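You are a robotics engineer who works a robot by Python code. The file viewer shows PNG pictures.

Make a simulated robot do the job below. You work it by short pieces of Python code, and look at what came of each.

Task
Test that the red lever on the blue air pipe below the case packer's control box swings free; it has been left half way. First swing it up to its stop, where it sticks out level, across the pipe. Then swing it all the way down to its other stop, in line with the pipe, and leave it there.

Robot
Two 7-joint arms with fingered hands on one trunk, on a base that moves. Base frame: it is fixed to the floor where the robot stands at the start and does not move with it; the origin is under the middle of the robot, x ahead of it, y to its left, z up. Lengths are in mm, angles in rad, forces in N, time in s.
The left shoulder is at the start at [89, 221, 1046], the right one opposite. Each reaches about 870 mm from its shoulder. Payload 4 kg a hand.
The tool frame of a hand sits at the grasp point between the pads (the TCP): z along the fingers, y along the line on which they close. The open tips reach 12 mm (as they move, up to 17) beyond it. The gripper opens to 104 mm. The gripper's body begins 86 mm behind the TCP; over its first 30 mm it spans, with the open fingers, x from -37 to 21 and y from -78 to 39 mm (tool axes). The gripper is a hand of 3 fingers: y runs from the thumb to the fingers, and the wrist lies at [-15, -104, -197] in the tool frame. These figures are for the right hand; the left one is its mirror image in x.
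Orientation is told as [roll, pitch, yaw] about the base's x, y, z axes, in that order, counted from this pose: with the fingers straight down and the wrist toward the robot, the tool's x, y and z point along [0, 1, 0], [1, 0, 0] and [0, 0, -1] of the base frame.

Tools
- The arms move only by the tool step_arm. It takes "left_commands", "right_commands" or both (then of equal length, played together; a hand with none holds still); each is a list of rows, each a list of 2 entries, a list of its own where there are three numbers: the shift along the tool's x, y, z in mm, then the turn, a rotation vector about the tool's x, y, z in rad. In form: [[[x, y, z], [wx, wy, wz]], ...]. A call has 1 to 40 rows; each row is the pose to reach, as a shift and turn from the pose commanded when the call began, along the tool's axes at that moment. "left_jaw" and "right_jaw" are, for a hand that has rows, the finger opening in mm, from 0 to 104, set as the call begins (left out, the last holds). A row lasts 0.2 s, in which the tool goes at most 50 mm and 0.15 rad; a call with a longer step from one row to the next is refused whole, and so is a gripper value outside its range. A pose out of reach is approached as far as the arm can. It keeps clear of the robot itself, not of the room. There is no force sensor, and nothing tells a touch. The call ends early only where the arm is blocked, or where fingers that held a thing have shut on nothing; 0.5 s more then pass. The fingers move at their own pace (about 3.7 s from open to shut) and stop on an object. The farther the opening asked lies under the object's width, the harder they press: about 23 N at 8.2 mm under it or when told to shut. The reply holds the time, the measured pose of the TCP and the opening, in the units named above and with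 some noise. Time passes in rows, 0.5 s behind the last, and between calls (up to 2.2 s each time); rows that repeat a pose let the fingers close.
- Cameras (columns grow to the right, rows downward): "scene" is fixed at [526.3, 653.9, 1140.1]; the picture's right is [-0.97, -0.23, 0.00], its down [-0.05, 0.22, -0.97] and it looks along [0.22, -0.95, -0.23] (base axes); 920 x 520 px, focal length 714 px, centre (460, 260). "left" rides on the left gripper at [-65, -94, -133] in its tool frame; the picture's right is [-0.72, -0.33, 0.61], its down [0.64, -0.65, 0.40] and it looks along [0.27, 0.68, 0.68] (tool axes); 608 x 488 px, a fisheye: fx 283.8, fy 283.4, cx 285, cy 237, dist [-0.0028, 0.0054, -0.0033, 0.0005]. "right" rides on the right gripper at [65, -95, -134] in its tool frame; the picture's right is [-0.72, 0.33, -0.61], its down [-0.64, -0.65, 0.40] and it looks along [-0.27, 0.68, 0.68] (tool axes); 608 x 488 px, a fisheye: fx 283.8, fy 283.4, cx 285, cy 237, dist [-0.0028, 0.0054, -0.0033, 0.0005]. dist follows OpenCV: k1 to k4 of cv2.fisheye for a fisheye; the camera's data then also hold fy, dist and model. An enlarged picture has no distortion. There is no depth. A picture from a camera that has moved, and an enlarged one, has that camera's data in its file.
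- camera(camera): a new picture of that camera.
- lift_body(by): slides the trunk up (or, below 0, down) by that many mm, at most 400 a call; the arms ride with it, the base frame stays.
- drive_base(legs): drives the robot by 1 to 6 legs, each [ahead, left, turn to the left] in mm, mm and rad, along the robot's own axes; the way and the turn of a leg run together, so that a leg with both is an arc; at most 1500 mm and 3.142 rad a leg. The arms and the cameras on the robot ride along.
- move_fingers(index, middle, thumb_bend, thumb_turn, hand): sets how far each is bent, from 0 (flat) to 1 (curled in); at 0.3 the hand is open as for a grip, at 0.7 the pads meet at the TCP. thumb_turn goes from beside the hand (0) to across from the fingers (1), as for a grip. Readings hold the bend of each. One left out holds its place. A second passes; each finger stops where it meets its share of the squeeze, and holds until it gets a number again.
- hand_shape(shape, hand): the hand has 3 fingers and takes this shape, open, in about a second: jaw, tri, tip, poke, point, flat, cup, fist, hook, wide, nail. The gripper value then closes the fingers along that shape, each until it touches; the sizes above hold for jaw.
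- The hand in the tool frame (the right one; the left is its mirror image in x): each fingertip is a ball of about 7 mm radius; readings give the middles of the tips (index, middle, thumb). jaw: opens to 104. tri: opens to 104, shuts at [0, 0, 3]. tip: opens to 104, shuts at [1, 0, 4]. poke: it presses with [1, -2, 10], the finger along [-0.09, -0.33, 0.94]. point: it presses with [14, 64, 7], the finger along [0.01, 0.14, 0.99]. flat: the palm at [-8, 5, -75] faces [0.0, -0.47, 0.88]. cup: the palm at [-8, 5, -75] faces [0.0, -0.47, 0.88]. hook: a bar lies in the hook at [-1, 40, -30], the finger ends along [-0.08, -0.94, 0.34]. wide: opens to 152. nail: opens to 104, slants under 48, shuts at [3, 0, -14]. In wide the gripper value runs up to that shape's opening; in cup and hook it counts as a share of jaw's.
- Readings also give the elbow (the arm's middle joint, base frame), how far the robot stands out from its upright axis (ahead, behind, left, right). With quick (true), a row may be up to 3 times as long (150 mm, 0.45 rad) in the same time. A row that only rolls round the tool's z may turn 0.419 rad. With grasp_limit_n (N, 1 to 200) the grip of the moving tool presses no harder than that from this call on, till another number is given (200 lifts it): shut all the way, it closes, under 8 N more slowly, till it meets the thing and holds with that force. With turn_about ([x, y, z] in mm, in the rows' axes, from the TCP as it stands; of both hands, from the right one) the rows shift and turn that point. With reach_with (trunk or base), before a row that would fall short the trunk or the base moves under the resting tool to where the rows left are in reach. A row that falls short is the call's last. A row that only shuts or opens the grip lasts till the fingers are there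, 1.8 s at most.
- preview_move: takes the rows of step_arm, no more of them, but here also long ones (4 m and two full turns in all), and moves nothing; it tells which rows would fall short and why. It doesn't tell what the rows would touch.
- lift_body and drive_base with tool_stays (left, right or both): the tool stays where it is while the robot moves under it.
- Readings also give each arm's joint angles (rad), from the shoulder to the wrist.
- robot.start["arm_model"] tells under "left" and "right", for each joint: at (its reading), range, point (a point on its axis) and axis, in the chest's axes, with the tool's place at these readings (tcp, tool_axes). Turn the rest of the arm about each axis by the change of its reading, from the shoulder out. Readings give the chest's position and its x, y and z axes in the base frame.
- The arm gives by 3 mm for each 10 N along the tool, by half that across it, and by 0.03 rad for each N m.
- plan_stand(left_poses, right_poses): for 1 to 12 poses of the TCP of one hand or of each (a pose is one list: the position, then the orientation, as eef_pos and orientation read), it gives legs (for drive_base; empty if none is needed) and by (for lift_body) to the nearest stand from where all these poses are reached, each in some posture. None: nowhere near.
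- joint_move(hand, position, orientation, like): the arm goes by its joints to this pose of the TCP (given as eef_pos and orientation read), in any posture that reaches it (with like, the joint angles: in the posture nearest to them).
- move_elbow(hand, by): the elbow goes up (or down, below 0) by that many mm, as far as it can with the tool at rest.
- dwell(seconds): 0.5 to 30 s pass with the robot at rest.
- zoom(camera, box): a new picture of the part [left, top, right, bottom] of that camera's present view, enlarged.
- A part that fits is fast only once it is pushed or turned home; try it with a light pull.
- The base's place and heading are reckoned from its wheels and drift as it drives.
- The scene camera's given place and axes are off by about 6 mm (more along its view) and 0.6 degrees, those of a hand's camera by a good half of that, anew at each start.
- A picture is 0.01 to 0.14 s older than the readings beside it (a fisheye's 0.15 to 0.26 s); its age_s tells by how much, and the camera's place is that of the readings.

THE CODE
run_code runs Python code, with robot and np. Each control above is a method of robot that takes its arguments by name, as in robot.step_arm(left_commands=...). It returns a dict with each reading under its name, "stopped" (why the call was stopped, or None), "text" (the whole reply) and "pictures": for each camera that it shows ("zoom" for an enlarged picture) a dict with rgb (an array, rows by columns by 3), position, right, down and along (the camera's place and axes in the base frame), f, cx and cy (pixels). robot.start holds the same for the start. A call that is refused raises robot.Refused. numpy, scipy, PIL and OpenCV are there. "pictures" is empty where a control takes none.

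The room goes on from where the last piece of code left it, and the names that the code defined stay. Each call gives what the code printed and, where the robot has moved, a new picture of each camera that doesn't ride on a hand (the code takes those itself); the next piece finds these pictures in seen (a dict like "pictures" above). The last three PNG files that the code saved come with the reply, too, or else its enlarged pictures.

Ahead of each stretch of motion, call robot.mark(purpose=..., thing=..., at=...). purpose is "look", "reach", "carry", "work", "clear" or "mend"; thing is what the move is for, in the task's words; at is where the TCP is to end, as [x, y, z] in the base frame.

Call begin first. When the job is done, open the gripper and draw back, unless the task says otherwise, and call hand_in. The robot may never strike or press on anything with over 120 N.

Request:
begin()

```text
The code runs in /workdir/runs/start0.
t: 0.0
left_eef_pos: [508.0, 200.7, 1013.2]
left_orientation: [0.0, 0.003, -0.002]
left_opening: 103.6
left_shape: jaw
left_bend: [0.3, 0.3, 0.3, 0.97]
left_fingertips: [[-6.2, 58.6, 3.2], [10.9, 59.1, 3.9], [0.2, -58.8, 1.9]]
left_joint angles: [1.147, 1.23, -0.496, 2.166, 1.29, -1.751, 1.049]
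left_elbow: [284.3, 476.6, 1062.9]
right_eef_pos: [558.8, -248.3, 1064.3]
right_orientation: [0.001, 0.001, 0.0]
right_opening: 103.4
right_shape: jaw
right_bend: [0.3, 0.3, 0.3, 0.97]
right_fingertips: [[4.9, 57.9, 2.6], [-11.0, 57.9, 3.9], [0.4, -59.0, 2.0]]
right_joint angles: [1.232, 1.234, -0.483, 1.887, -1.836, 1.747, -2.339]
right_elbow: [288.2, -468.8, 1083.4]
trunk travel left (down, up): [-449.0, 491.0]
robot x, y, heading: [-4.7, -3.2, -0.0]
stands out: [635.0, 332.0, 551.0, 549.0]
chest position: [2.3, -0.3, 1032.5]
chest axes: [[1.0, 0.0, -0.0025], [0.0, 1.0, 0.0001], [0.0025, -0.0001, 1.0]]
at 0 s; pictures: scene
```

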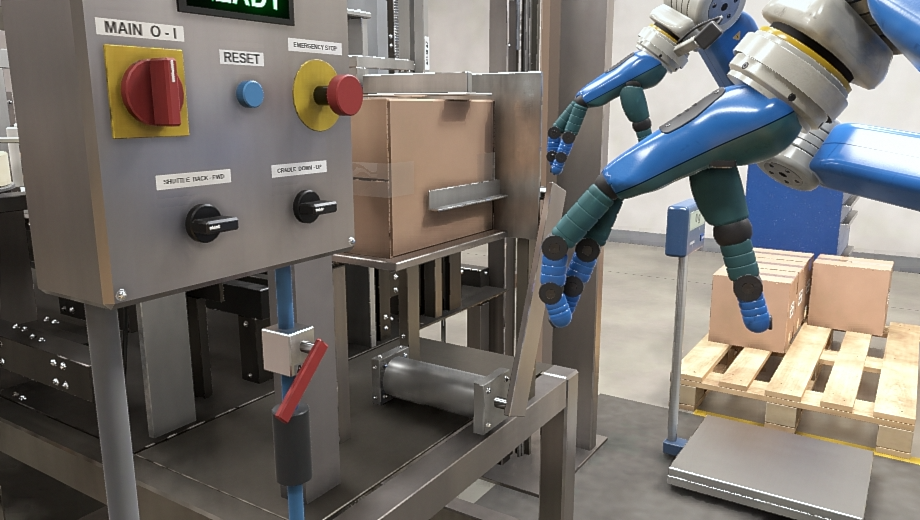

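```python
from PIL import Image
import json
print(robot.start.keys())
print(robot.start["arm_model"])
def save(p,name): Image.fromarray(p['rgb']).save(name)
s0=robot.start['pictures']['scene']
print({k:v for k,v in s0.items() if k!='rgb'})
z=robot.zoom(camera='scene',box=[220,300,380,460]); z0=z['pictures']['zoom']; save(z0,'z0.png')
print({k:v for k,v in z0.items() if k!='rgb'}, z0['rgb'].shape)
l0=robot.camera(camera='left')['pictures']['left']; save(l0,'l0.png')
r0=robot.camera(camera='right')['pictures']['right']; save(r0,'r0.png')
print({k:v for k,v in l0.items() if k!='rgb'})
print({k:v for k,v in r0.items() if k!='rgb'})
```

```text
dict_keys(['stopped', 'text', 't', 'left_eef_pos', 'left_orientation', 'left_opening', 'left_shape', 'left_bend', 'left_fingertips', 'left_joint angles', 'left_elbow', 'right_eef_pos', 'right_orientation', 'right_opening', 'right_shape', 'right_bend', 'right_fingertips', 'right_joint angles', 'right_elbow', 'trunk travel left (down, up)', 'robot x, y, heading', 'stands out', 'chest position', 'chest axes', 'pictures', 'arm_model'])
{'left': {'at': [1.14598, 1.23116, -0.49585, 2.16526, 1.28962, -1.75091, 1.04807], 'range': [[-1.15192, 2.96706], [-0.40143, 2.56563], [-2.56563, 2.56563], [0.03491, 2.51327], [-2.86234, 2.86234], [-2.00713, 2.00713], [-3.00197, 3.00197]], 'point': [[67.4, 155.1, 1.0], [86.2, 221.5, 12.7], [138.4, 302.0, 13.0], [281.5, 476.2, 29.8], [335.9, 402.0, 83.8], [397.4, 216.5, 179.6], [430.7, 216.5, 135.8]], 'axis': [[0.0007, -0.9554, -0.2954], [0.4099, -0.2692, 0.8715], [-0.5439, -0.8392, -0.0034], [0.449, -0.2876, -0.846], [-0.2827, 0.8524, -0.4399], [-0.6898, -0.4993, -0.5243], [-0.6051, 0.0, 0.7962]], 'slides': [False, False, False, False, False, False, False], 'tcp': [502.7, 201.4, -17.3], 'tool_axes': [[-0.0001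, 1.0, 0.0], [1.0, 0.0001, 0.0041], [0.0041, 0.0, -1.0]]}, 'right': {'at': [1.2322, 1.23377, -0.48381, 1.88688, -1.83539, 1.74707, -2.33926], 'range': [[-1.15192, 2.96706], [-0.40143, 2.56563], [-2.56563, 2.56563], [0.03491, 2.51327], [-2.86234, 2.86234], [-2.00713, 2.00713], [-3.00197, 3.00197]], 'point': [[67.4, -154.9, 1.0], [86.9, -220.8, 14.3], [140.7, -300.2, 19.1], [285.7, -471.0, 48.4], [352.7, -417.7, 112.1], [448.2, -263.7, 232.5], [481.5, -263.7, 188.7]], 'axis': [[-0.0007, -0.9553, 0.2956], [-0.3298, -0.2788, -0.9019], [0.5609, -0.8264, 0.0503], [-0.5188, -0.3034, 0.7992], [0.4389, 0.7077, 0.5536], [-0.5725, 0.6952, -0.4348], [0.6049, 0.0, -0.7963]], 'slides': [False, False, False, False, False, False, False], 'tcp': [553.4, -248.6, 35.7], 'tool_axes': [[0.0001, 1.0, 0.0001], [1.0, -0.0001, 0.0039], [0.0039, 0.0001, -1.0]]}}
{'position': array([ 526.3,  653.9, 1140.1]), 'right': array([-0.974 , -0.2265,  0.    ]), 'down': array([-0.051 ,  0.2193, -0.9743]), 'along': array([ 0.2207, -0.949 , -0.2252]), 'f': 714.3, 'cx': 460.0, 'cy': 260.0, 'age_s': 0.059}
{'position': array([ 526.3,  653.9, 1140.1]), 'right': array([-0.974 , -0.2265,  0.    ]), 'down': array([-0.051 ,  0.2193, -0.9743]), 'along': array([ 0.2207, -0.949 , -0.2252]), 'f': 2321.6, 'cx': 980.0, 'cy': -130.0, 'age_s': 0.059} (520, 920, 3)
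{'position': array([ 413.5,  136.1, 1147.5]), 'right': array([-0.3261, -0.72  , -0.6125]), 'down': array([-0.6541,  0.6397, -0.4037]), 'along': array([ 0.6825,  0.269 , -0.6796]), 'f': 283.8, 'cx': 285.0, 'cy': 237.0, 'fy': 283.4, 'dist': array([-0.0028,  0.0054, -0.0033,  0.0005]), 'model': 'fisheye', 'age_s': 0.177}
{'position': array([ 465.2, -183.9, 1200.4]), 'right': array([ 0.3281, -0.7192,  0.6125]), 'down': array([-0.653 , -0.6412, -0.4032]), 'along': array([ 0.6827, -0.2676, -0.6799]), 'f': 283.8, 'cx': 285.0, 'cy': 237.0, 'fy': 283.4, 'dist': array([-0.0028,  0.0054, -0.0033,  0.0005]), 'model': 'fisheye', 'age_s': 0.183}
at 0 s; pictures: z0.png, l0.png, r0.png
```

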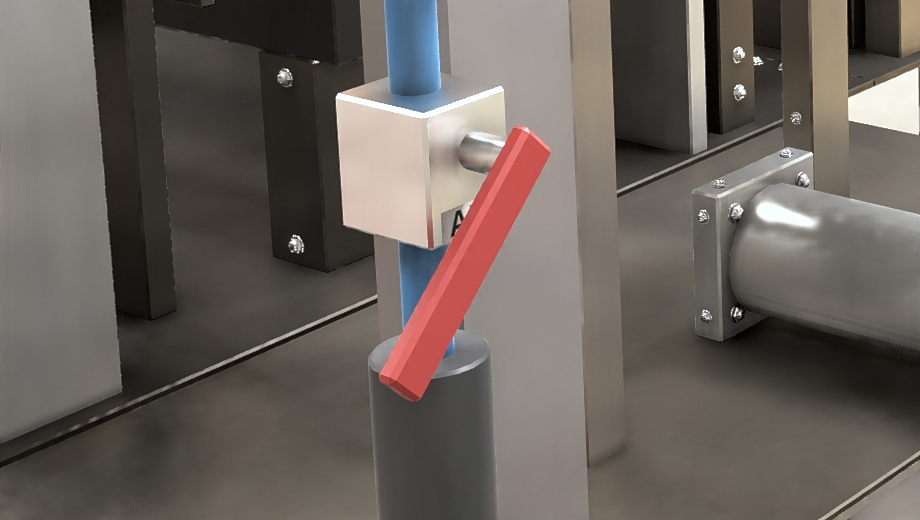

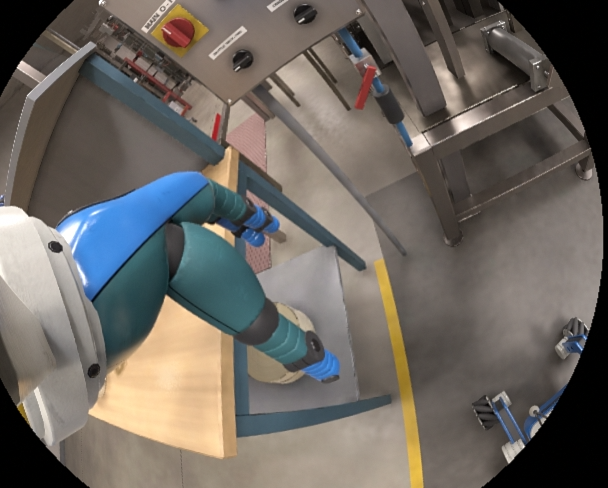

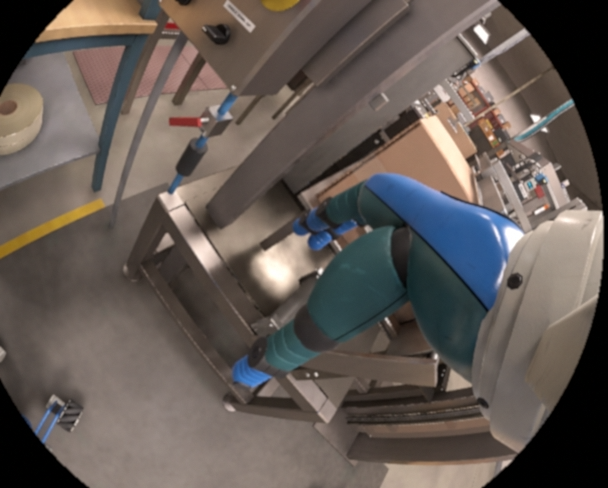

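```python
zl=robot.zoom(camera='left',box=[320,45,420,125])['pictures']['zoom']; save(zl,'zl.png')
zr=robot.zoom(camera='right',box=[150,80,250,160])['pictures']['zoom']; save(zr,'zr.png')
zs=robot.zoom(camera='scene',box=[220,320,400,430])['pictures']['zoom']; save(zs,'zs.png')
for p in (zl,zr,zs): print({k:v for k,v in p.items() if k!='rgb'}, p['rgb'].shape)
```

```text
{'position': array([ 413.5,  136.1, 1147.5]), 'right': array([-0.3261, -0.72  , -0.6125]), 'down': array([-0.6541,  0.6397, -0.4037]), 'along': array([ 0.6825,  0.269 , -0.6796]), 'f': 1228.5, 'cx': -161.2, 'cy': 1109.2, 'age_s': 0.177} (608, 608, 3)
{'position': array([ 465.2, -183.9, 1200.4]), 'right': array([ 0.3281, -0.7192,  0.6125]), 'down': array([-0.653 , -0.6412, -0.4032]), 'along': array([ 0.6827, -0.2676, -0.6799]), 'f': 1332.2, 'cx': 776.9, 'cy': 942.9, 'age_s': 0.183} (608, 608, 3)
{'position': array([ 526.3,  653.9, 1140.1]), 'right': array([-0.974 , -0.2265,  0.    ]), 'down': array([-0.051 ,  0.2193, -0.9743]), 'along': array([ 0.2207, -0.949 , -0.2252]), 'f': 3376.9, 'cx': 1169.1, 'cy': -283.6, 'age_s': 0.059} (520, 920, 3)
at 0 s; pictures: zl.png, zr.png, zs.png
```

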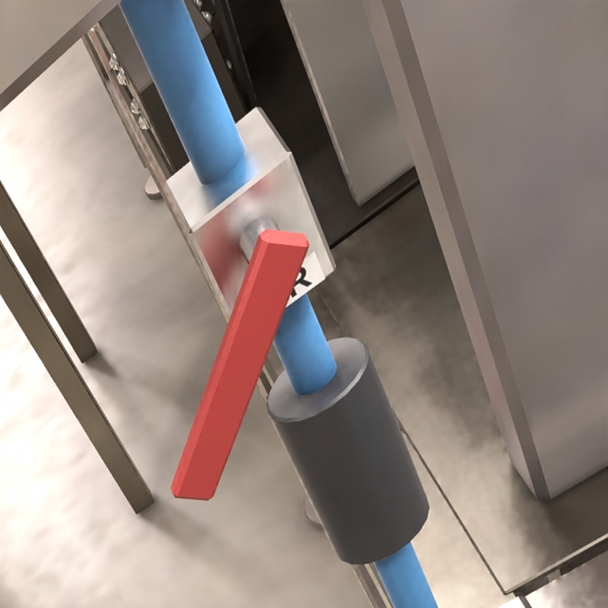

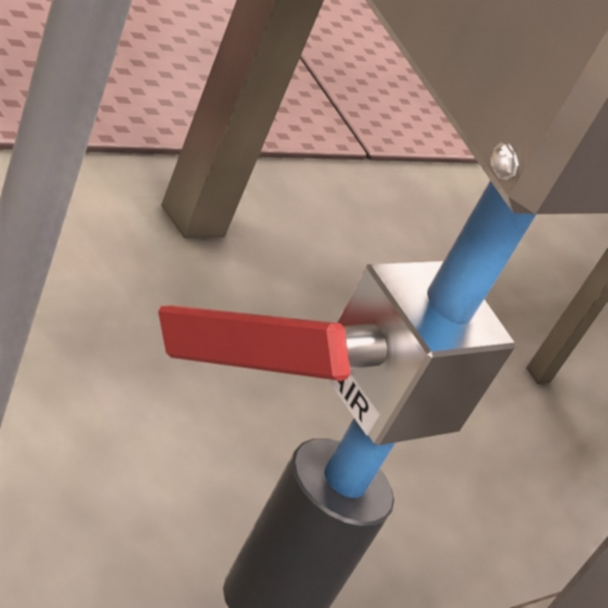

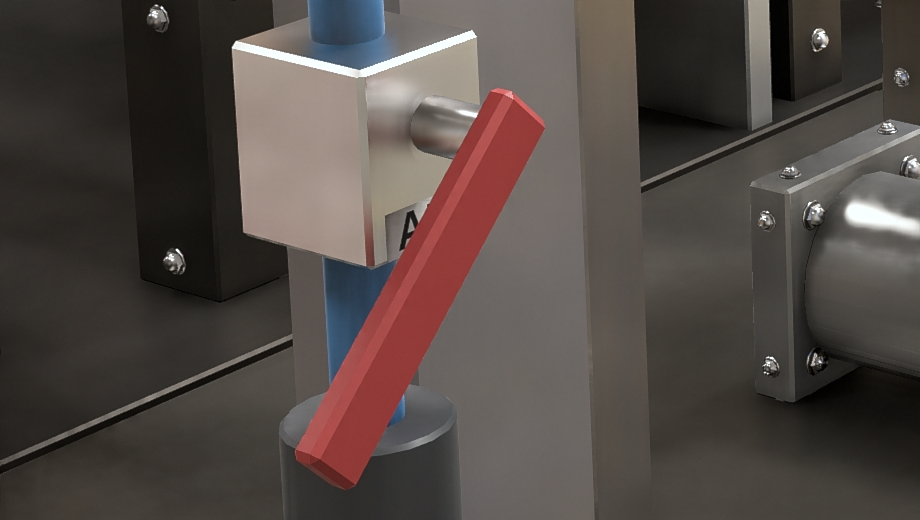

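```python
import cv2
np.set_printoptions(precision=3,suppress=True)
def ray(p,uv):
    if p.get('model')=='fisheye':
        K=np.array([[p['f'],0,p['cx']],[0,p['fy'],p['cy']],[0,0,1]])
        x,y=cv2.fisheye.undistortPoints(np.array([[uv]],float),K,np.array(p['dist']))[0,0]
    else:
        x=(uv[0]-p['cx'])/p['f']; y=(uv[1]-p['cy'])/p['f']
    d=p['along']+x*p['right']+y*p['down']
    return np.array(p['position']),d/np.linalg.norm(d)
def tri(obs):
    A=np.zeros((3,3));b=np.zeros(3);rs=[ray(p,uv) for p,uv in obs]
    for o,d in rs:
        M=np.eye(3)-np.outer(d,d);A+=M;b+=M@o
    X=np.linalg.solve(A,b)
    return X,[round(float(np.linalg.norm(np.cross(X-o,d))),1) for o,d in rs]
def proj(p,X):
    d=np.array(X,float)-p['position']; c=np.array([d@p['right'],d@p['down'],d@p['along']])
    if p.get('model')=='fisheye':
        r=np.hypot(c[0],c[1]);th=np.arctan2(r,c[2]);k=p['dist']
        td=th*(1+k[0]*th**2+k[1]*th**4+k[2]*th**6+k[3]*th**8)
        return np.array([p['cx']+p['f']*td*c[0]/r,p['cy']+p['fy']*td*c[1]/r])
    return np.array([p['cx']+p['f']*c[0]/c[2],p['cy']+p['f']*c[1]/c[2]])
P={
'cube TFL':[(zs,(360,72)),(zl,(189,232)),(zr,(368,266))],
'cube TFR':[(zs,(476,33)),(zl,(289,152)),(zr,(431,354))],
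'cube TBL':[(zs,(234,45)),(zl,(165,180))],
'cube TBR':[(zl,(258,107)),(zr,(512,345))],
'cube BFR':[(zl,(334,270)),(zr,(378,445))],
'lev top a':[(zs,(514,96)),(zl,(269,243)),(zr,(328,327))],
'lev top b':[(zs,(543,126)),(zl,(305,249)),(zr,(334,377))],
'lev tip a':[(zs,(315,460)),(zl,(180,497)),(zr,(160,312))],
'lev tip b':[(zs,(353,484)),(zl,(212,498)),(zr,(167,353))],
'box screw R':[(s0,(351,241)),(zr,(505,160)),(l0,(358,13))],
'box screw L':[(s0,(121,294)),(l0,(227,100))],
}
X={}
for k,o in P.items():
    X[k],e=tri(o);print(k,X[k],e)
```

```text
cube TFL [895.267 -48.492 883.038] [10.2, 7.0, 5.4]
cube TFR [882.416 -84.865 883.018] [11.2, 7.0, 5.8]
cube TBL [927.337 -55.554 885.427] [8.2, 8.2]
cube TBR [934.383 -99.617 882.253] [1.5, 1.5]
cube BFR [896.356 -86.261 831.171] [1.3, 1.3]
lev top a [860.401 -57.29  877.032] [10.7, 6.2, 6.1]
lev top b [857.906 -67.216 865.736] [10.5, 7.0, 5.6]
lev tip a [884.712   4.352 808.174] [10.0, 5.9, 5.3]
lev tip b [880.901  -5.267 798.495] [10.4, 6.2, 5.2]
box screw R [831.615 -85.36  986.892] [10.1, 6.1, 7.5]
box screw L [917.662 177.9   991.445] [7.0, 7.0]
at 0 s; pictures: none, as the robot has not moved
```

```python
a1=robot.zoom(camera='left',box=[190,0,400,150])['pictures']['zoom']; save(a1,'a1.png')
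a2=robot.zoom(camera='right',box=[140,0,320,180])['pictures']['zoom']; save(a2,'a2.png')
a3=robot.zoom(camera='scene',box=[70,150,390,330])['pictures']['zoom']; save(a3,'a3.png')
```

```text
at 0 s; pictures: a1.png, a2.png, a3.png
```

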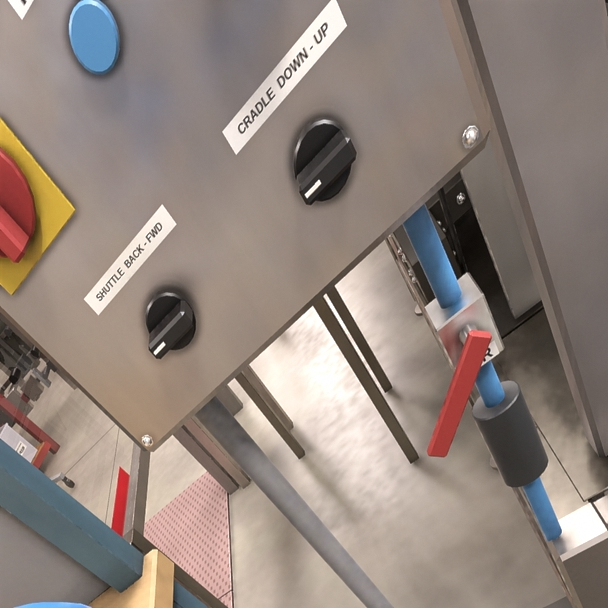

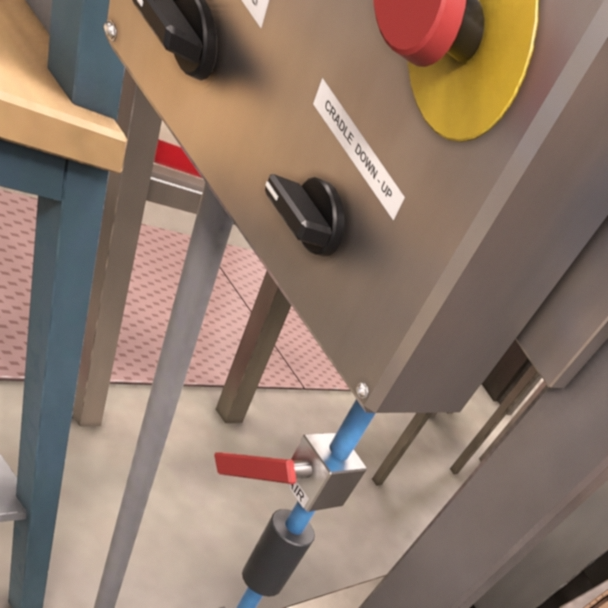

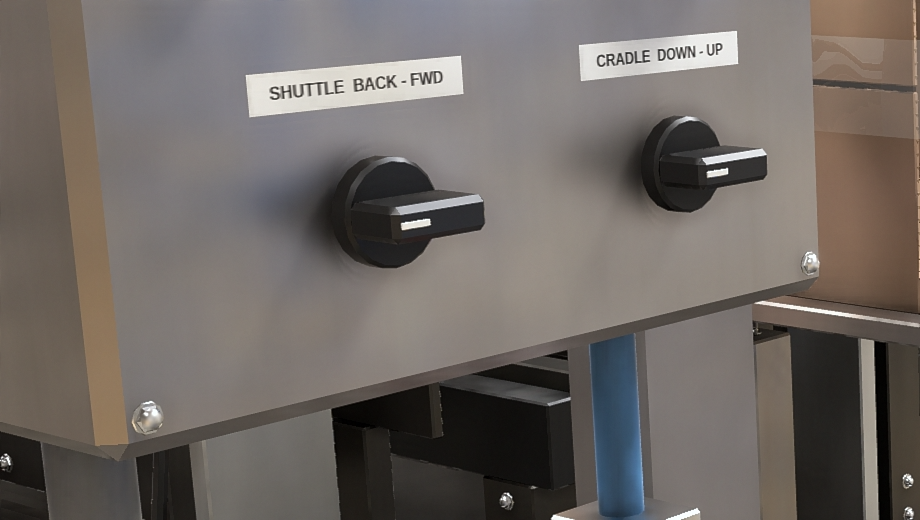

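```python
b1=robot.zoom(camera='scene',box=[510,200,800,360])['pictures']['zoom']
b2=robot.zoom(camera='scene',box=[520,100,680,190])['pictures']['zoom']
b3=robot.zoom(camera='left',box=[200,190,400,400])['pictures']['zoom']
from scipy.spatial.transform import Rotation as Rot
from PIL import ImageDraw
R0=np.array([[0,1,0],[1,0,0],[0,0,-1]],float).T
def Rof(o): return Rot.from_euler('xyz',o).as_matrix()@R0
def oof(R): return Rot.from_matrix(R@R0.T).as_euler('xyz')
st=robot.start
def tips(r,h): return np.array(r[h+'_eef_pos'])+np.array(r[h+'_fingertips'])@Rof(r[h+'_orientation']).T
def overlay(p,pts,name,rad=7):
    im=Image.fromarray(p['rgb']).copy();d=ImageDraw.Draw(im)
    for Q in pts:
        u,v=proj(p,Q); rr=p['f']*rad/np.linalg.norm(Q-p['position'])
        d.ellipse([u-rr,v-rr,u+rr,v+rr],outline=(255,255,0)); d.point([u,v],fill=(255,255,0))
    im.save(name)
T=list(tips(st,'left'))+list(tips(st,'right'))
overlay(b1,T,'b1.png');overlay(b2,T,'b2.png');overlay(b3,T[:3],'b3.png')
```

```text
at 0 s; pictures: b1.png, b2.png, b3.png
```

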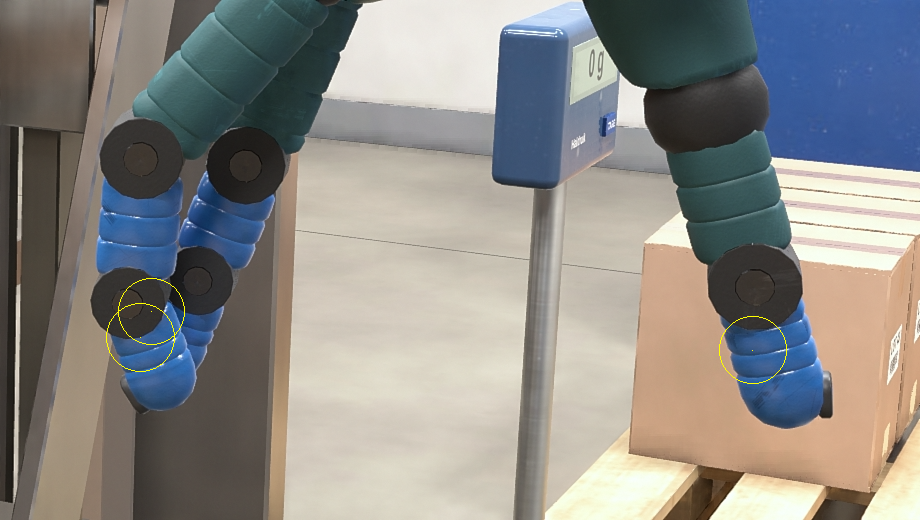

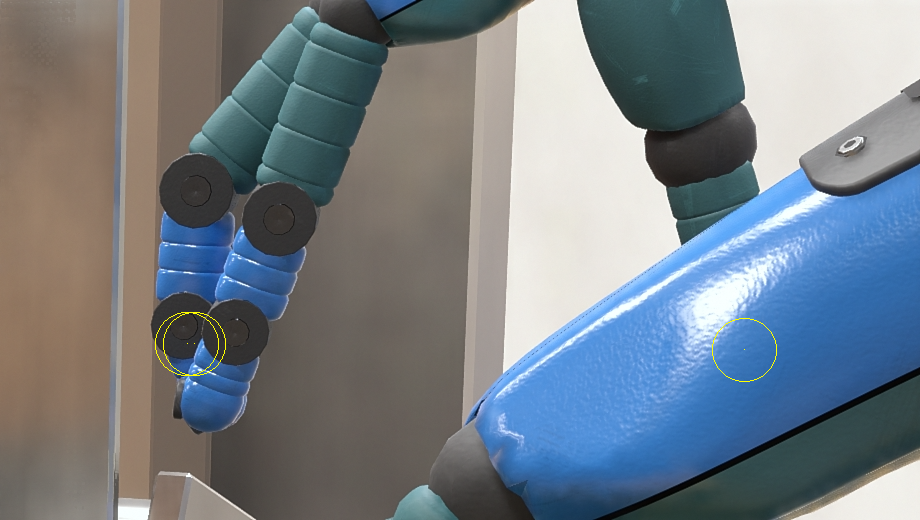

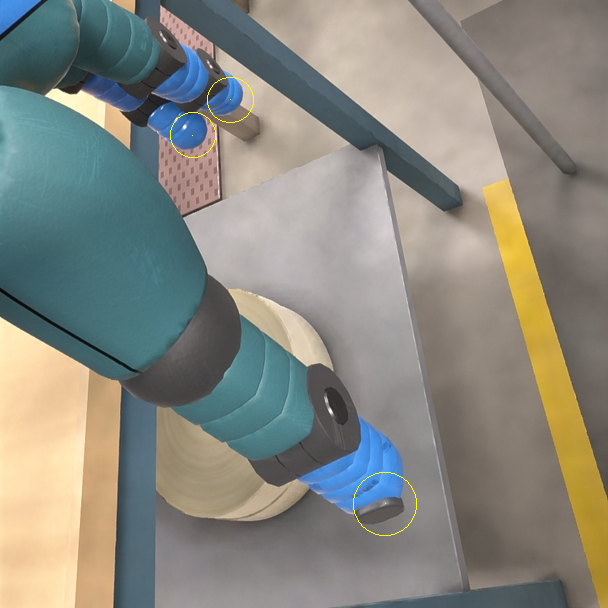

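```python
from scipy.optimize import least_squares
for p in (s0,z0,zs,a3,b1,b2): p['cam']='s'
for p in (l0,zl,a1,b3): p['cam']='l'
for p in (r0,zr,a2): p['cam']='r'
P['box screw R']=[(a1,(470,136)),(a2,(362,391)),(a3,(809,264))]
P['box screw L']=[(a1,(146,440)),(a2,(110,30)),(a3,(147,417))]
P['cr TL']=[(a3,(579,45)),(a1,(222,132)),(a2,(322,79))]
P['cr BL']=[(a3,(581,81)),(a1,(236,154)),(a2,(313,103))]
P['cr TR']=[(a3,(737,31)),(a2,(405,197))]
P['cr BR']=[(a3,(738,64)),(a1,(347,25)),(a2,(393,220))]
P['sh TL']=[(a3,(246,75)),(a1,(84,299))]
P['sh BL']=[(a3,(250,117)),(a1,(99,316))]
P['sh TR']=[(a3,(461,56)),(a1,(163,205))]
P['sh BR']=[(a3,(464,94)),(a1,(176,224)),(a2,(261,28))]
known=[(b1,(163,378),T[1]),(b1,(783,388),T[2]),(b2,(210,402),T[3]),(b3,(188,128),T[0]),(b3,(222,94),T[1]),(b3,(375,490),T[2])]
def corr(p,c):
    q=dict(p);B=np.array([p['right'],p['down'],p['along']]).T
    B2=B@Rot.from_rotvec(c[3:]).as_matrix()
    q['position']=p['position']+B@c[:3];q['right'],q['down'],q['along']=B2.T
    return q
def ba(P,known):
    keys=list(P);x0=np.concatenate([np.zeros(18)]+[tri(P[k])[0] for k in keys])
    def res(x):
        C={'s':x[:6],'l':x[6:12],'r':x[12:18]};r=[]
        r+=list(C['s']/[4,4,7,.008,.008,.008]);r+=list(C['l']/[2.2,2.2,3,.0045,.0045,.0045]);r+=list(C['r']/[2.2,2.2,3,.0045,.0045,.0045])
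        Xs={k:x[18+3*i:21+3*i] for i,k in enumerate(keys)}
        for k in keys:
            for p,uv in P[k]:
                o,d=ray(corr(p,C[p['cam']]),uv);r+=list(np.cross(Xs[k]-o,d)/0.8)
        for p,uv,Q in known:
            o,d=ray(corr(p,C[p['cam']]),uv);r+=list(np.cross(Q-o,d)/1.2)
        r.append((Xs['box screw R'][2]-Xs['box screw L'][2])/0.7)
        return np.array(r)
    s=least_squares(res,x0,x_scale=np.r_[[1,1,1,.002,.002,.002]*3,np.ones(len(x0)-18)]);x=s.x
    print('cost',s.cost)
    return {'s':x[:6],'l':x[6:12],'r':x[12:18]},{k:x[18+3*i:21+3*i] for i,k in enumerate(keys)}
C,X=ba(P,known)
print(C)
cc=lambda p:corr(p,C[p['cam']])
for k in X: print(k,X[k],tri([(cc(p),uv) for p,uv in P[k]])[1])
for a,b in (('box screw L','box screw R'),('sh BL','cr BR'),('cube TFL','cube TFR'),('lev tip a','lev top a'),('lev tip b','lev top b')):
    d=X[a]-X[b];print(a,b,np.linalg.norm(d),np.arctan2(-d[0],d[1]),np.arctan2(d[2],np.hypot(d[0],d[1])))
```

```text
cost 186.10010071632433
{'s': array([-0.891,  0.469,  7.253,  0.016, -0.005, -0.002]), 'l': array([ 1.728,  2.118, -3.413,  0.003,  0.002,  0.005]), 'r': array([-3.345, -0.32 , -3.294,  0.   , -0.007,  0.002])}
cube TFL [889.733 -46.767 889.065] [0.2, 0.5, 0.4]
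cube TFR [877.012 -82.822 889.156] [0.5, 0.2, 0.3]
cube TBL [930.848 -62.086 888.873] [0.9, 0.9]
cube TBR [915.414 -96.45  889.971] [0.2, 0.2]
cube BFR [878.657 -83.158 840.227] [0.0, 0.0]
lev top a [855.027 -55.458 883.322] [0.3, 0.6, 0.8]
lev top b [852.374 -65.239 872.318] [0.5, 0.7, 0.5]
lev tip a [878.027   5.714 815.901] [0.2, 0.5, 0.4]
lev tip b [874.122  -3.786 806.505] [0.3, 0.5, 0.3]
box screw R [827.604 -84.912 991.288] [0.5, 0.3, 0.2]
box screw L [918.256 174.329 991.289] [1.0, 1.1, 0.5]
cr TL [ 864.273   19.563 1082.454] [0.4, 0.3, 0.3]
cr BL [ 864.165   19.519 1070.858] [0.0, 0.2, 0.2]
cr TR [ 839.181  -52.099 1083.033] [0.2, 0.2]
cr BR [ 839.188  -51.754 1070.841] [0.1, 0.2, 0.1]
sh TL [ 906.007  136.205 1082.238] [0.3, 0.3]
sh BL [ 905.766  136.354 1070.111] [0.5, 0.5]
sh TR [ 880.454   65.374 1082.148] [0.5, 0.5]
sh BR [ 880.341   65.535 1070.675] [0.1, 0.1, 0.1]
box screw L box screw R 274.63391319915087 -0.33638989391977797 3.740605310624832e-06
sh BL cr BR 199.543917098411 -0.34017508663754215 -0.00365716058813943
cube TFL cube TFR 38.23345588247265 -0.3391851462141519 -0.0023625216209425676
lev tip a lev top a 93.8967109558481 -0.3596409802315301 -0.8009767131433531
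lev tip b lev top b 92.63223000161368 -0.3401346760833424 -0.7901680533642501
at 0 s; pictures: none, as the robot has not moved
```

```python
for p,uv,Q in known:
    o,d=ray(cc(p),uv); print(uv,proj(cc(p),Q),np.linalg.norm(np.cross(Q-o,d)))
C2,X2=ba(P,[])
print(C2)
for k in X2: print(k,X2[k],X2[k]-X[k])
b4=robot.zoom(camera='right',box=[190,190,400,400])['pictures']['zoom'];b4['cam']='r'
overlay(b4,T[3:],'b4.png')
overlay(cc(b1),T,'b1.png');overlay(cc(b2),T,'b2.png')
```

```text
(163, 378) [161.574 373.606] 0.9246056227036149
(783, 388) [787.293 388.097] 0.7703148677046737
(210, 402) [217.416 402.779] 1.6034331212348196
(188, 128) [224.252  95.426] 15.115975756156045
(222, 94) [187.348 130.46 ] 16.037411389093286
(375, 490) [373.946 485.004] 0.8831724368339248
cost 10.326359839489319
{'s': array([-3.119,  1.145,  2.498,  0.014, -0.014, -0.004]), 'l': array([ 0.696,  0.019, -1.56 ,  0.   ,  0.001,  0.002]), 'r': array([-0.364, -0.432, -0.835,  0.001, -0.002,  0.003])}
cube TFL [902.079 -48.462 884.524] [12.347 -1.695 -4.541]
cube TFR [889.387 -85.183 884.544] [12.375 -2.362 -4.611]
cube TBL [944.195 -63.997 884.217] [13.346 -1.91  -4.656]
cube TBR [928.571 -99.048 885.32 ] [13.158 -2.598 -4.651]
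cube BFR [890.919 -85.631 834.733] [12.261 -2.472 -5.494]
lev top a [866.704 -57.348 878.728] [11.677 -1.891 -4.593]
lev top b [864.09  -67.333 867.508] [11.715 -2.094 -4.809]
lev tip a [889.845   4.731 810.215] [11.818 -0.983 -5.685]
lev tip b [885.942  -4.953 800.641] [11.82  -1.167 -5.864]
box screw R [838.797 -87.046 988.581] [11.193 -2.134 -2.706]
box screw L [929.425 176.283 988.692] [11.169  1.954 -2.597]
cr TL [ 875.181   19.421 1081.332] [10.909 -0.142 -1.121]
cr BL [ 875.096   19.349 1069.549] [10.931 -0.169 -1.308]
cr TR [ 850.341  -53.118 1081.728] [11.16  -1.019 -1.305]
cr BR [ 850.249  -53.092 1069.467] [11.061 -1.339 -1.373]
sh TL [ 916.498  138.005 1081.134] [10.491  1.8   -1.103]
sh BL [ 916.264  138.148 1068.832] [10.499  1.794 -1.279]
sh TR [ 891.287   65.93  1080.991] [10.833  0.556 -1.158]
sh BR [ 891.229   66.062 1069.39 ] [10.888  0.527 -1.285]
at 0 s; pictures: b4.png, b1.png, b2.png
```

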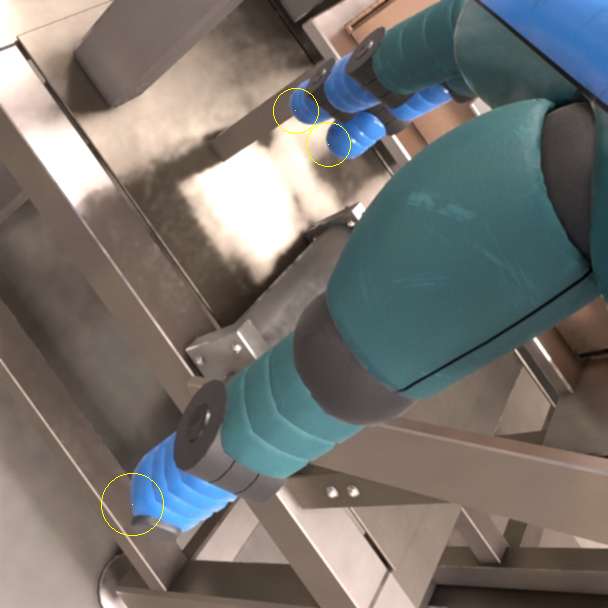

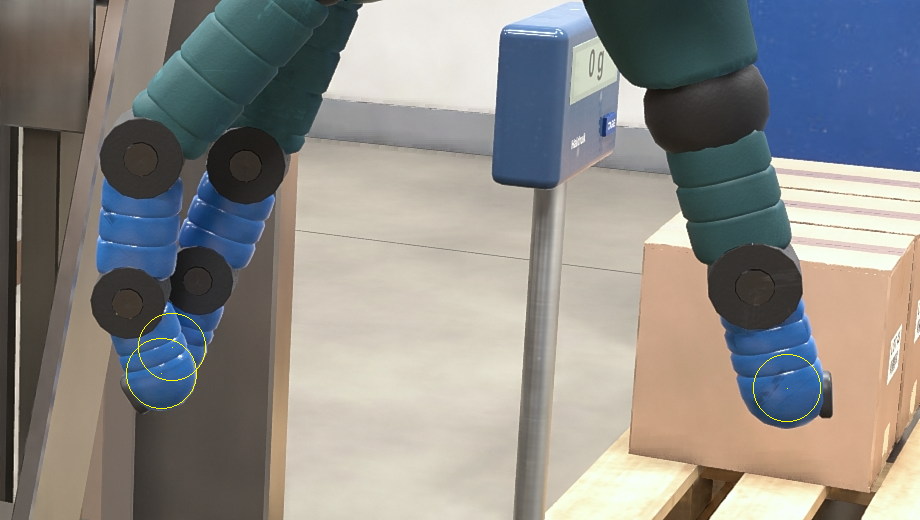

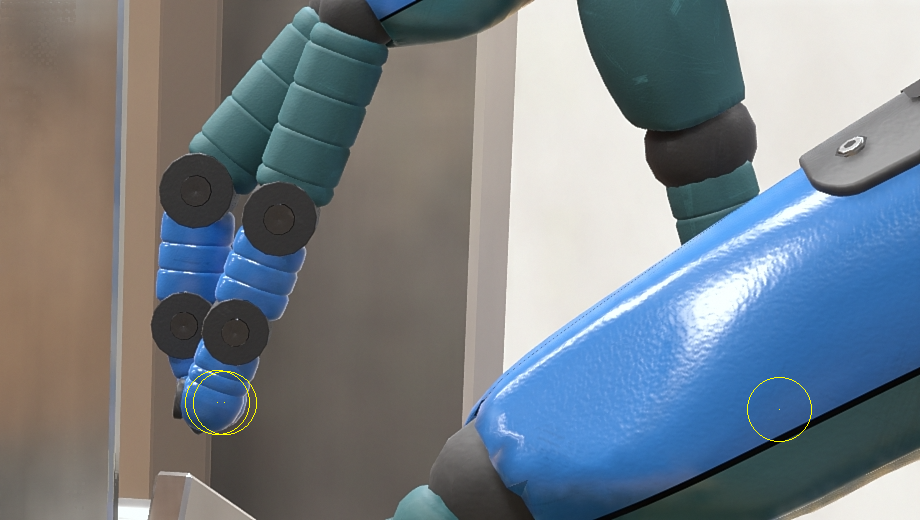

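```python
known=[(b1,(163,378),T[1]),(b1,(783,388),T[2]),(b2,(210,402),T[3]),(b3,(188,128),T[1]),(b3,(222,94),T[0]),(b3,(375,490),T[2]),
(b4,(308,107),T[3]),(b4,(345,138),T[4]),(b4,(162,497),T[5])]
C,X=ba(P,known)
print(C)
for p,uv,Q in known:
    o,d=ray(cc(p),uv); print(uv,proj(cc(p),Q),np.linalg.norm(np.cross(Q-o,d)))
for k in X: print(k,X[k],tri([(cc(p),uv) for p,uv in P[k]])[1])
for a,b in (('box screw L','box screw R'),('sh BL','cr BR'),('cube TFL','cube TFR'),('lev tip a','lev top a'),('lev tip b','lev top b')):
    d=X[a]-X[b];print(a,b,np.linalg.norm(d),np.arctan2(-d[0],d[1]),np.arctan2(d[2],np.hypot(d[0],d[1])))
yaw=-0.337
N=np.array([np.cos(yaw),np.sin(yaw),0]);L=np.array([-np.sin(yaw),np.cos(yaw),0]);U=np.array([0,0,1.])
F=np.array([N,L,U]).T
O=(X['cube TFL']+X['cube TFR'])/2
for k in X: print(k,(X[k]-O)@F)
def onplane(p,uv,n0):
    o,d=ray(cc(p),uv);t=(n0-(o-O)@N)/(d@N);return (o+t*d-O)@F
print('stem base',onplane(zs,(428,123),0),onplane(zr,(377,345),0),onplane(zl,(258,237),0))
print('filter top',(tri([(cc(zs),(368,420)),(cc(zl),(317,378)),(cc(zr),(344,481))])[0]-O)@F)
print('knob',(tri([(cc(a3),(717,173)),(cc(a1),(312,189)),(cc(a2),(272,192))])[0]-O)@F)
print('knob2',(tri([(cc(a3),(416,224)),(cc(a1),(160,347))])[0]-O)@F)
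```

```text
cost 19.233607462048663
{'s': array([-1.245,  0.164,  6.919,  0.015, -0.004, -0.003]), 'l': array([ 1.85 ,  1.729, -4.389,  0.001,  0.002,  0.006]), 'r': array([-3.47 ,  0.826, -3.387, -0.   , -0.006,  0.004])}
(163, 378) [161.42  373.751] 0.9073399241161344
(783, 388) [786.443 388.474] 0.6229923947303514
(210, 402) [216.143 402.128] 1.325793405934773
(188, 128) [186.942 130.889] 0.9837250691229958
(222, 94) [223.647  96.006] 0.8052249764070529
(375, 490) [372.413 483.255] 1.2565631621840743
(308, 107) [310.524 108.056] 0.8666396066725223
(345, 138) [342.784 141.549] 1.3684409327058649
(162, 497) [159.313 491.473] 1.1518177520030044
cube TFL [889.986 -47.62  888.468] [0.2, 0.5, 0.4]
cube TFR [877.2   -83.723 888.546] [0.4, 0.2, 0.3]
cube TBL [931.142 -62.964 888.24 ] [0.8, 0.8]
cube TBR [915.701 -97.413 889.287] [0.2, 0.2]
cube BFR [878.767 -84.027 839.548] [0.1, 0.1]
lev top a [855.185 -56.293 882.742] [0.3, 0.6, 0.8]
lev top b [852.509 -66.079 871.716] [0.5, 0.7, 0.4]
lev tip a [878.258   5.002 815.226] [0.2, 0.6, 0.5]
lev tip b [874.329  -4.504 805.813] [0.3, 0.5, 0.4]
box screw R [827.722 -85.819 990.915] [0.5, 0.3, 0.2]
box screw L [918.858 173.79  990.969] [0.9, 1.0, 0.4]
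cr TL [ 864.642   18.747 1082.253] [0.4, 0.3, 0.3]
cr BL [ 864.528   18.707 1070.637] [0.0, 0.1, 0.1]
cr TR [ 839.447  -52.983 1082.724] [0.1, 0.1]
cr BR [ 839.436  -52.661 1070.581] [0.1, 0.1, 0.1]
sh TL [ 906.476  135.62  1082.104] [0.3, 0.3]
sh BL [ 906.224  135.778 1069.956] [0.5, 0.5]
sh TR [ 880.883   64.643 1081.995] [0.4, 0.4]
sh BR [ 880.78    64.789 1070.477] [0.1, 0.1, 0.1]
box screw L box screw R 275.14095660326575 -0.3376091125282639 0.00019661851512696094
sh BL cr BR 199.92564748849972 -0.3406168012706133 -0.0031265350368691845
cube TFL cube TFR 38.300021095045416 -0.3403654287281243 -0.0020594693300081935
lev tip a lev top a 94.06235323629723 -0.3600216594870268 -0.8006022665432063
lev tip b lev top b 92.79407487320574 -0.3405455481564046 -0.7897914304298348
cube TFL [ 0.064 19.15  -0.039]
cube TFR [ -0.064 -19.15    0.039]
cube TBL [43.979 18.278 -0.267]
cube TBR [ 40.798 -19.339   0.78 ]
cube BFR [  1.515 -18.918 -48.959]
lev top a [-29.911  -0.542  -5.765]
lev top b [-29.2   -10.662 -16.791]
lev tip a [-28.403  64.934 -73.281]
lev tip b [-28.969  54.664 -82.694]
box screw R [-46.066 -37.488 102.408]
box screw L [-45.898 237.653 102.462]
cr TL [-45.798  73.404 193.746]
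cr BL [-45.892  73.329 182.13 ]
cr TR [-45.858  -2.622 194.217]
cr BR [-45.975  -2.322 182.074]
sh TL [-44.962 197.536 193.597]
sh BL [-45.252 197.601 181.449]
sh TR [-45.647 122.088 193.488]
sh BR [-45.792 122.192 181.97 ]
stem base [  0.     -2.055 -18.58 ] [  0.      0.786 -18.38 ] [  0.     -0.067 -18.292]
filter top [ 24.058  -0.375 -99.98 ]
knob [-79.213  45.679 150.117]
knob2 [-78.281 169.33  150.063]
at 0 s; pictures: none, as the robot has not moved
```

```python
yaw=-0.339
N=np.array([np.cos(yaw),np.sin(yaw),0]);L=np.array([-np.sin(yaw),np.cos(yaw),0]);F=np.array([N,L,U]).T
PIV=O-24*N+0.3*L-17.8*U
def pose(th,r=60,back=0,piv=None):
    piv=PIV if piv is None else piv
    d=np.sin(th)*L-np.cos(th)*U;t=np.cos(th)*L+np.sin(th)*U
    return piv+r*d-back*N,np.array([d,t,N]).T
print(PIV)
rad=np.radians
ps=[pose(rad(45),back=90),pose(rad(45)),pose(rad(94)),pose(rad(-4)),pose(0,back=110)]
print(robot.plan_stand(left_poses=[list(p)+list(oof(R)) for p,R in ps])['text'])
def rows(p0,Rc,ps): return [[list(map(float,Rc.T@(p-p0))),list(map(float,Rot.from_matrix(Rc.T@R).as_rotvec()))] for p,R in ps]
p0=np.array(st['left_eef_pos']);Rc=Rof(st['left_orientation'])
print(robot.preview_move(left_commands=rows(p0,Rc,ps))['text'])
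c1=robot.zoom(camera='right',box=[200,230,560,488])['pictures']['zoom'];c1['cam']='r';save(c1,'c1.png')
c2=robot.zoom(camera='left',box=[400,0,608,260])['pictures']['zoom'];c2['cam']='l';save(c2,'c2.png')
```

```text
[861.058 -57.408 870.707]
legs: [[150.0, -75.0, 0.0]]
by: -100.0
left hand would fall short: row 1, 2, 3, 4, 5 (row 1: joint 7 at its end (1 is at the shoulder); short by 3.0 mm and 0.017 rad; the last pose is in reach with the trunk moved by -50.0 mm; with reach_with the robot looks for a place from which the rows are in reach)
left fingertips at the last pose, as now bent (base frame): [[779.0, 34.0, 819.0], [780.0, 35.0, 802.0], [740.0, -76.0, 813.0]]
at 0 s; pictures: scene, c1.png, c2.png
```

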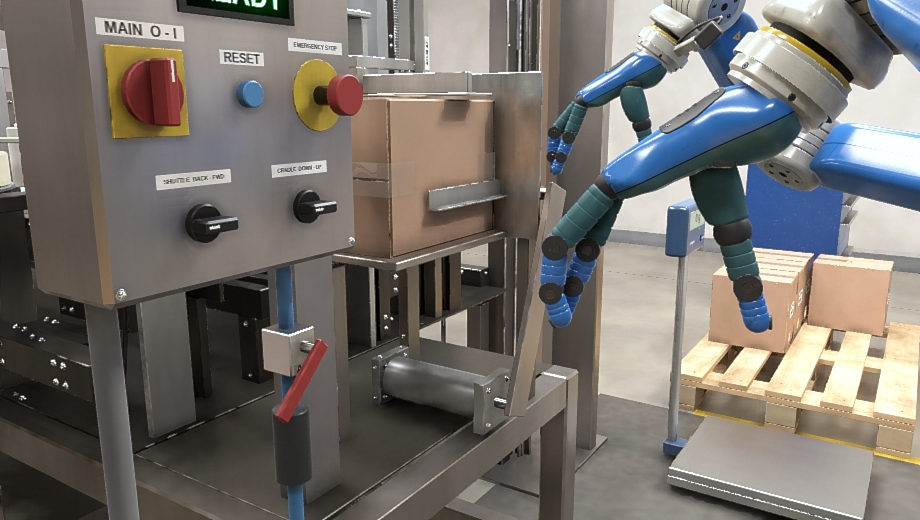

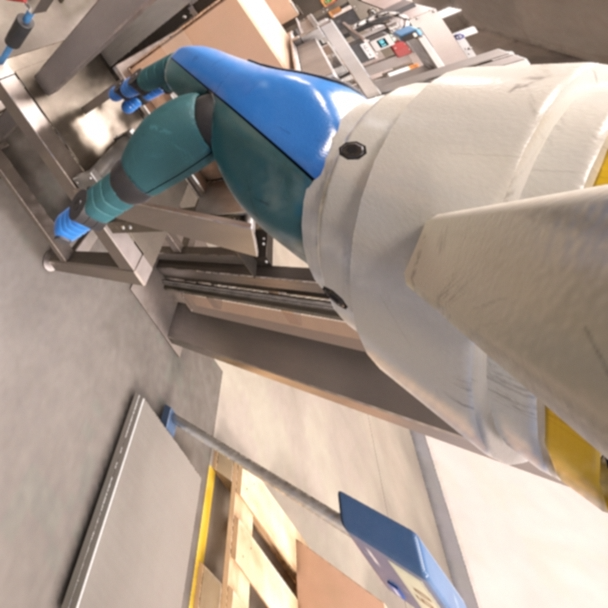

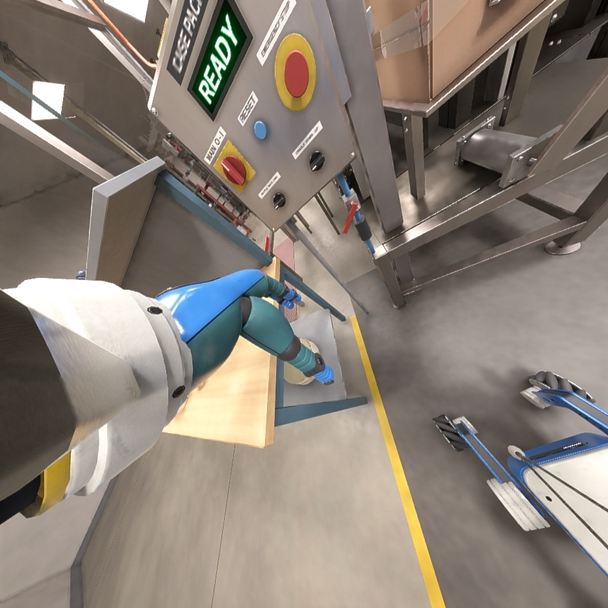

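```python
d1=robot.zoom(camera='right',box=[280,280,500,460])['pictures']['zoom'];d1['cam']='r';save(d1,'d1.png')
d2=robot.zoom(camera='left',box=[440,0,590,150])['pictures']['zoom'];d2['cam']='l';save(d2,'d2.png')
d3=robot.zoom(camera='scene',box=[330,50,700,450])['pictures']['zoom'];d3['cam']='s';save(d3,'d3.png')
AM=st['arm_model']
def fk(h,q,chest,CA=np.eye(3)):
    m=AM[h];R=np.eye(3);t=np.zeros(3);pts=[]
    for i in range(7):
        a=np.array(m['axis'][i]);a/=np.linalg.norm(a);p=np.array(m['point'][i])
        pts.append(chest+CA@(R@p+t))
        Ri=Rot.from_rotvec(a*(q[i]-m['at'][i])).as_matrix()
        t=t+R@(p-Ri@p);R=R@Ri
    return chest+CA@(R@np.array(m['tcp'])+t),CA@R@np.array(m['tool_axes']).T,pts
ch0=np.array(st['chest position']);CA0=np.array(st['chest axes']).T
print(fk('left',st['left_joint angles'],ch0,CA0))
```

```text
(array([ 504.73 ,  200.361, 1014.14 ]), array([[ 0.001,  1.   ,  0.002],
       [ 1.   , -0.001, -0.001],
       [-0.001,  0.002, -1.   ]]), [array([  69.703,  154.8  , 1033.347]), array([  88.54 ,  221.193, 1045.025]), array([ 140.847,  301.625, 1045.199]), array([ 284.208,  475.642, 1061.666]), array([ 338.559,  401.334, 1115.568]), array([ 399.867,  215.712, 1211.254]), array([ 433.074,  215.643, 1167.384])])
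at 0 s; pictures: d1.png, d2.png, d3.png
```

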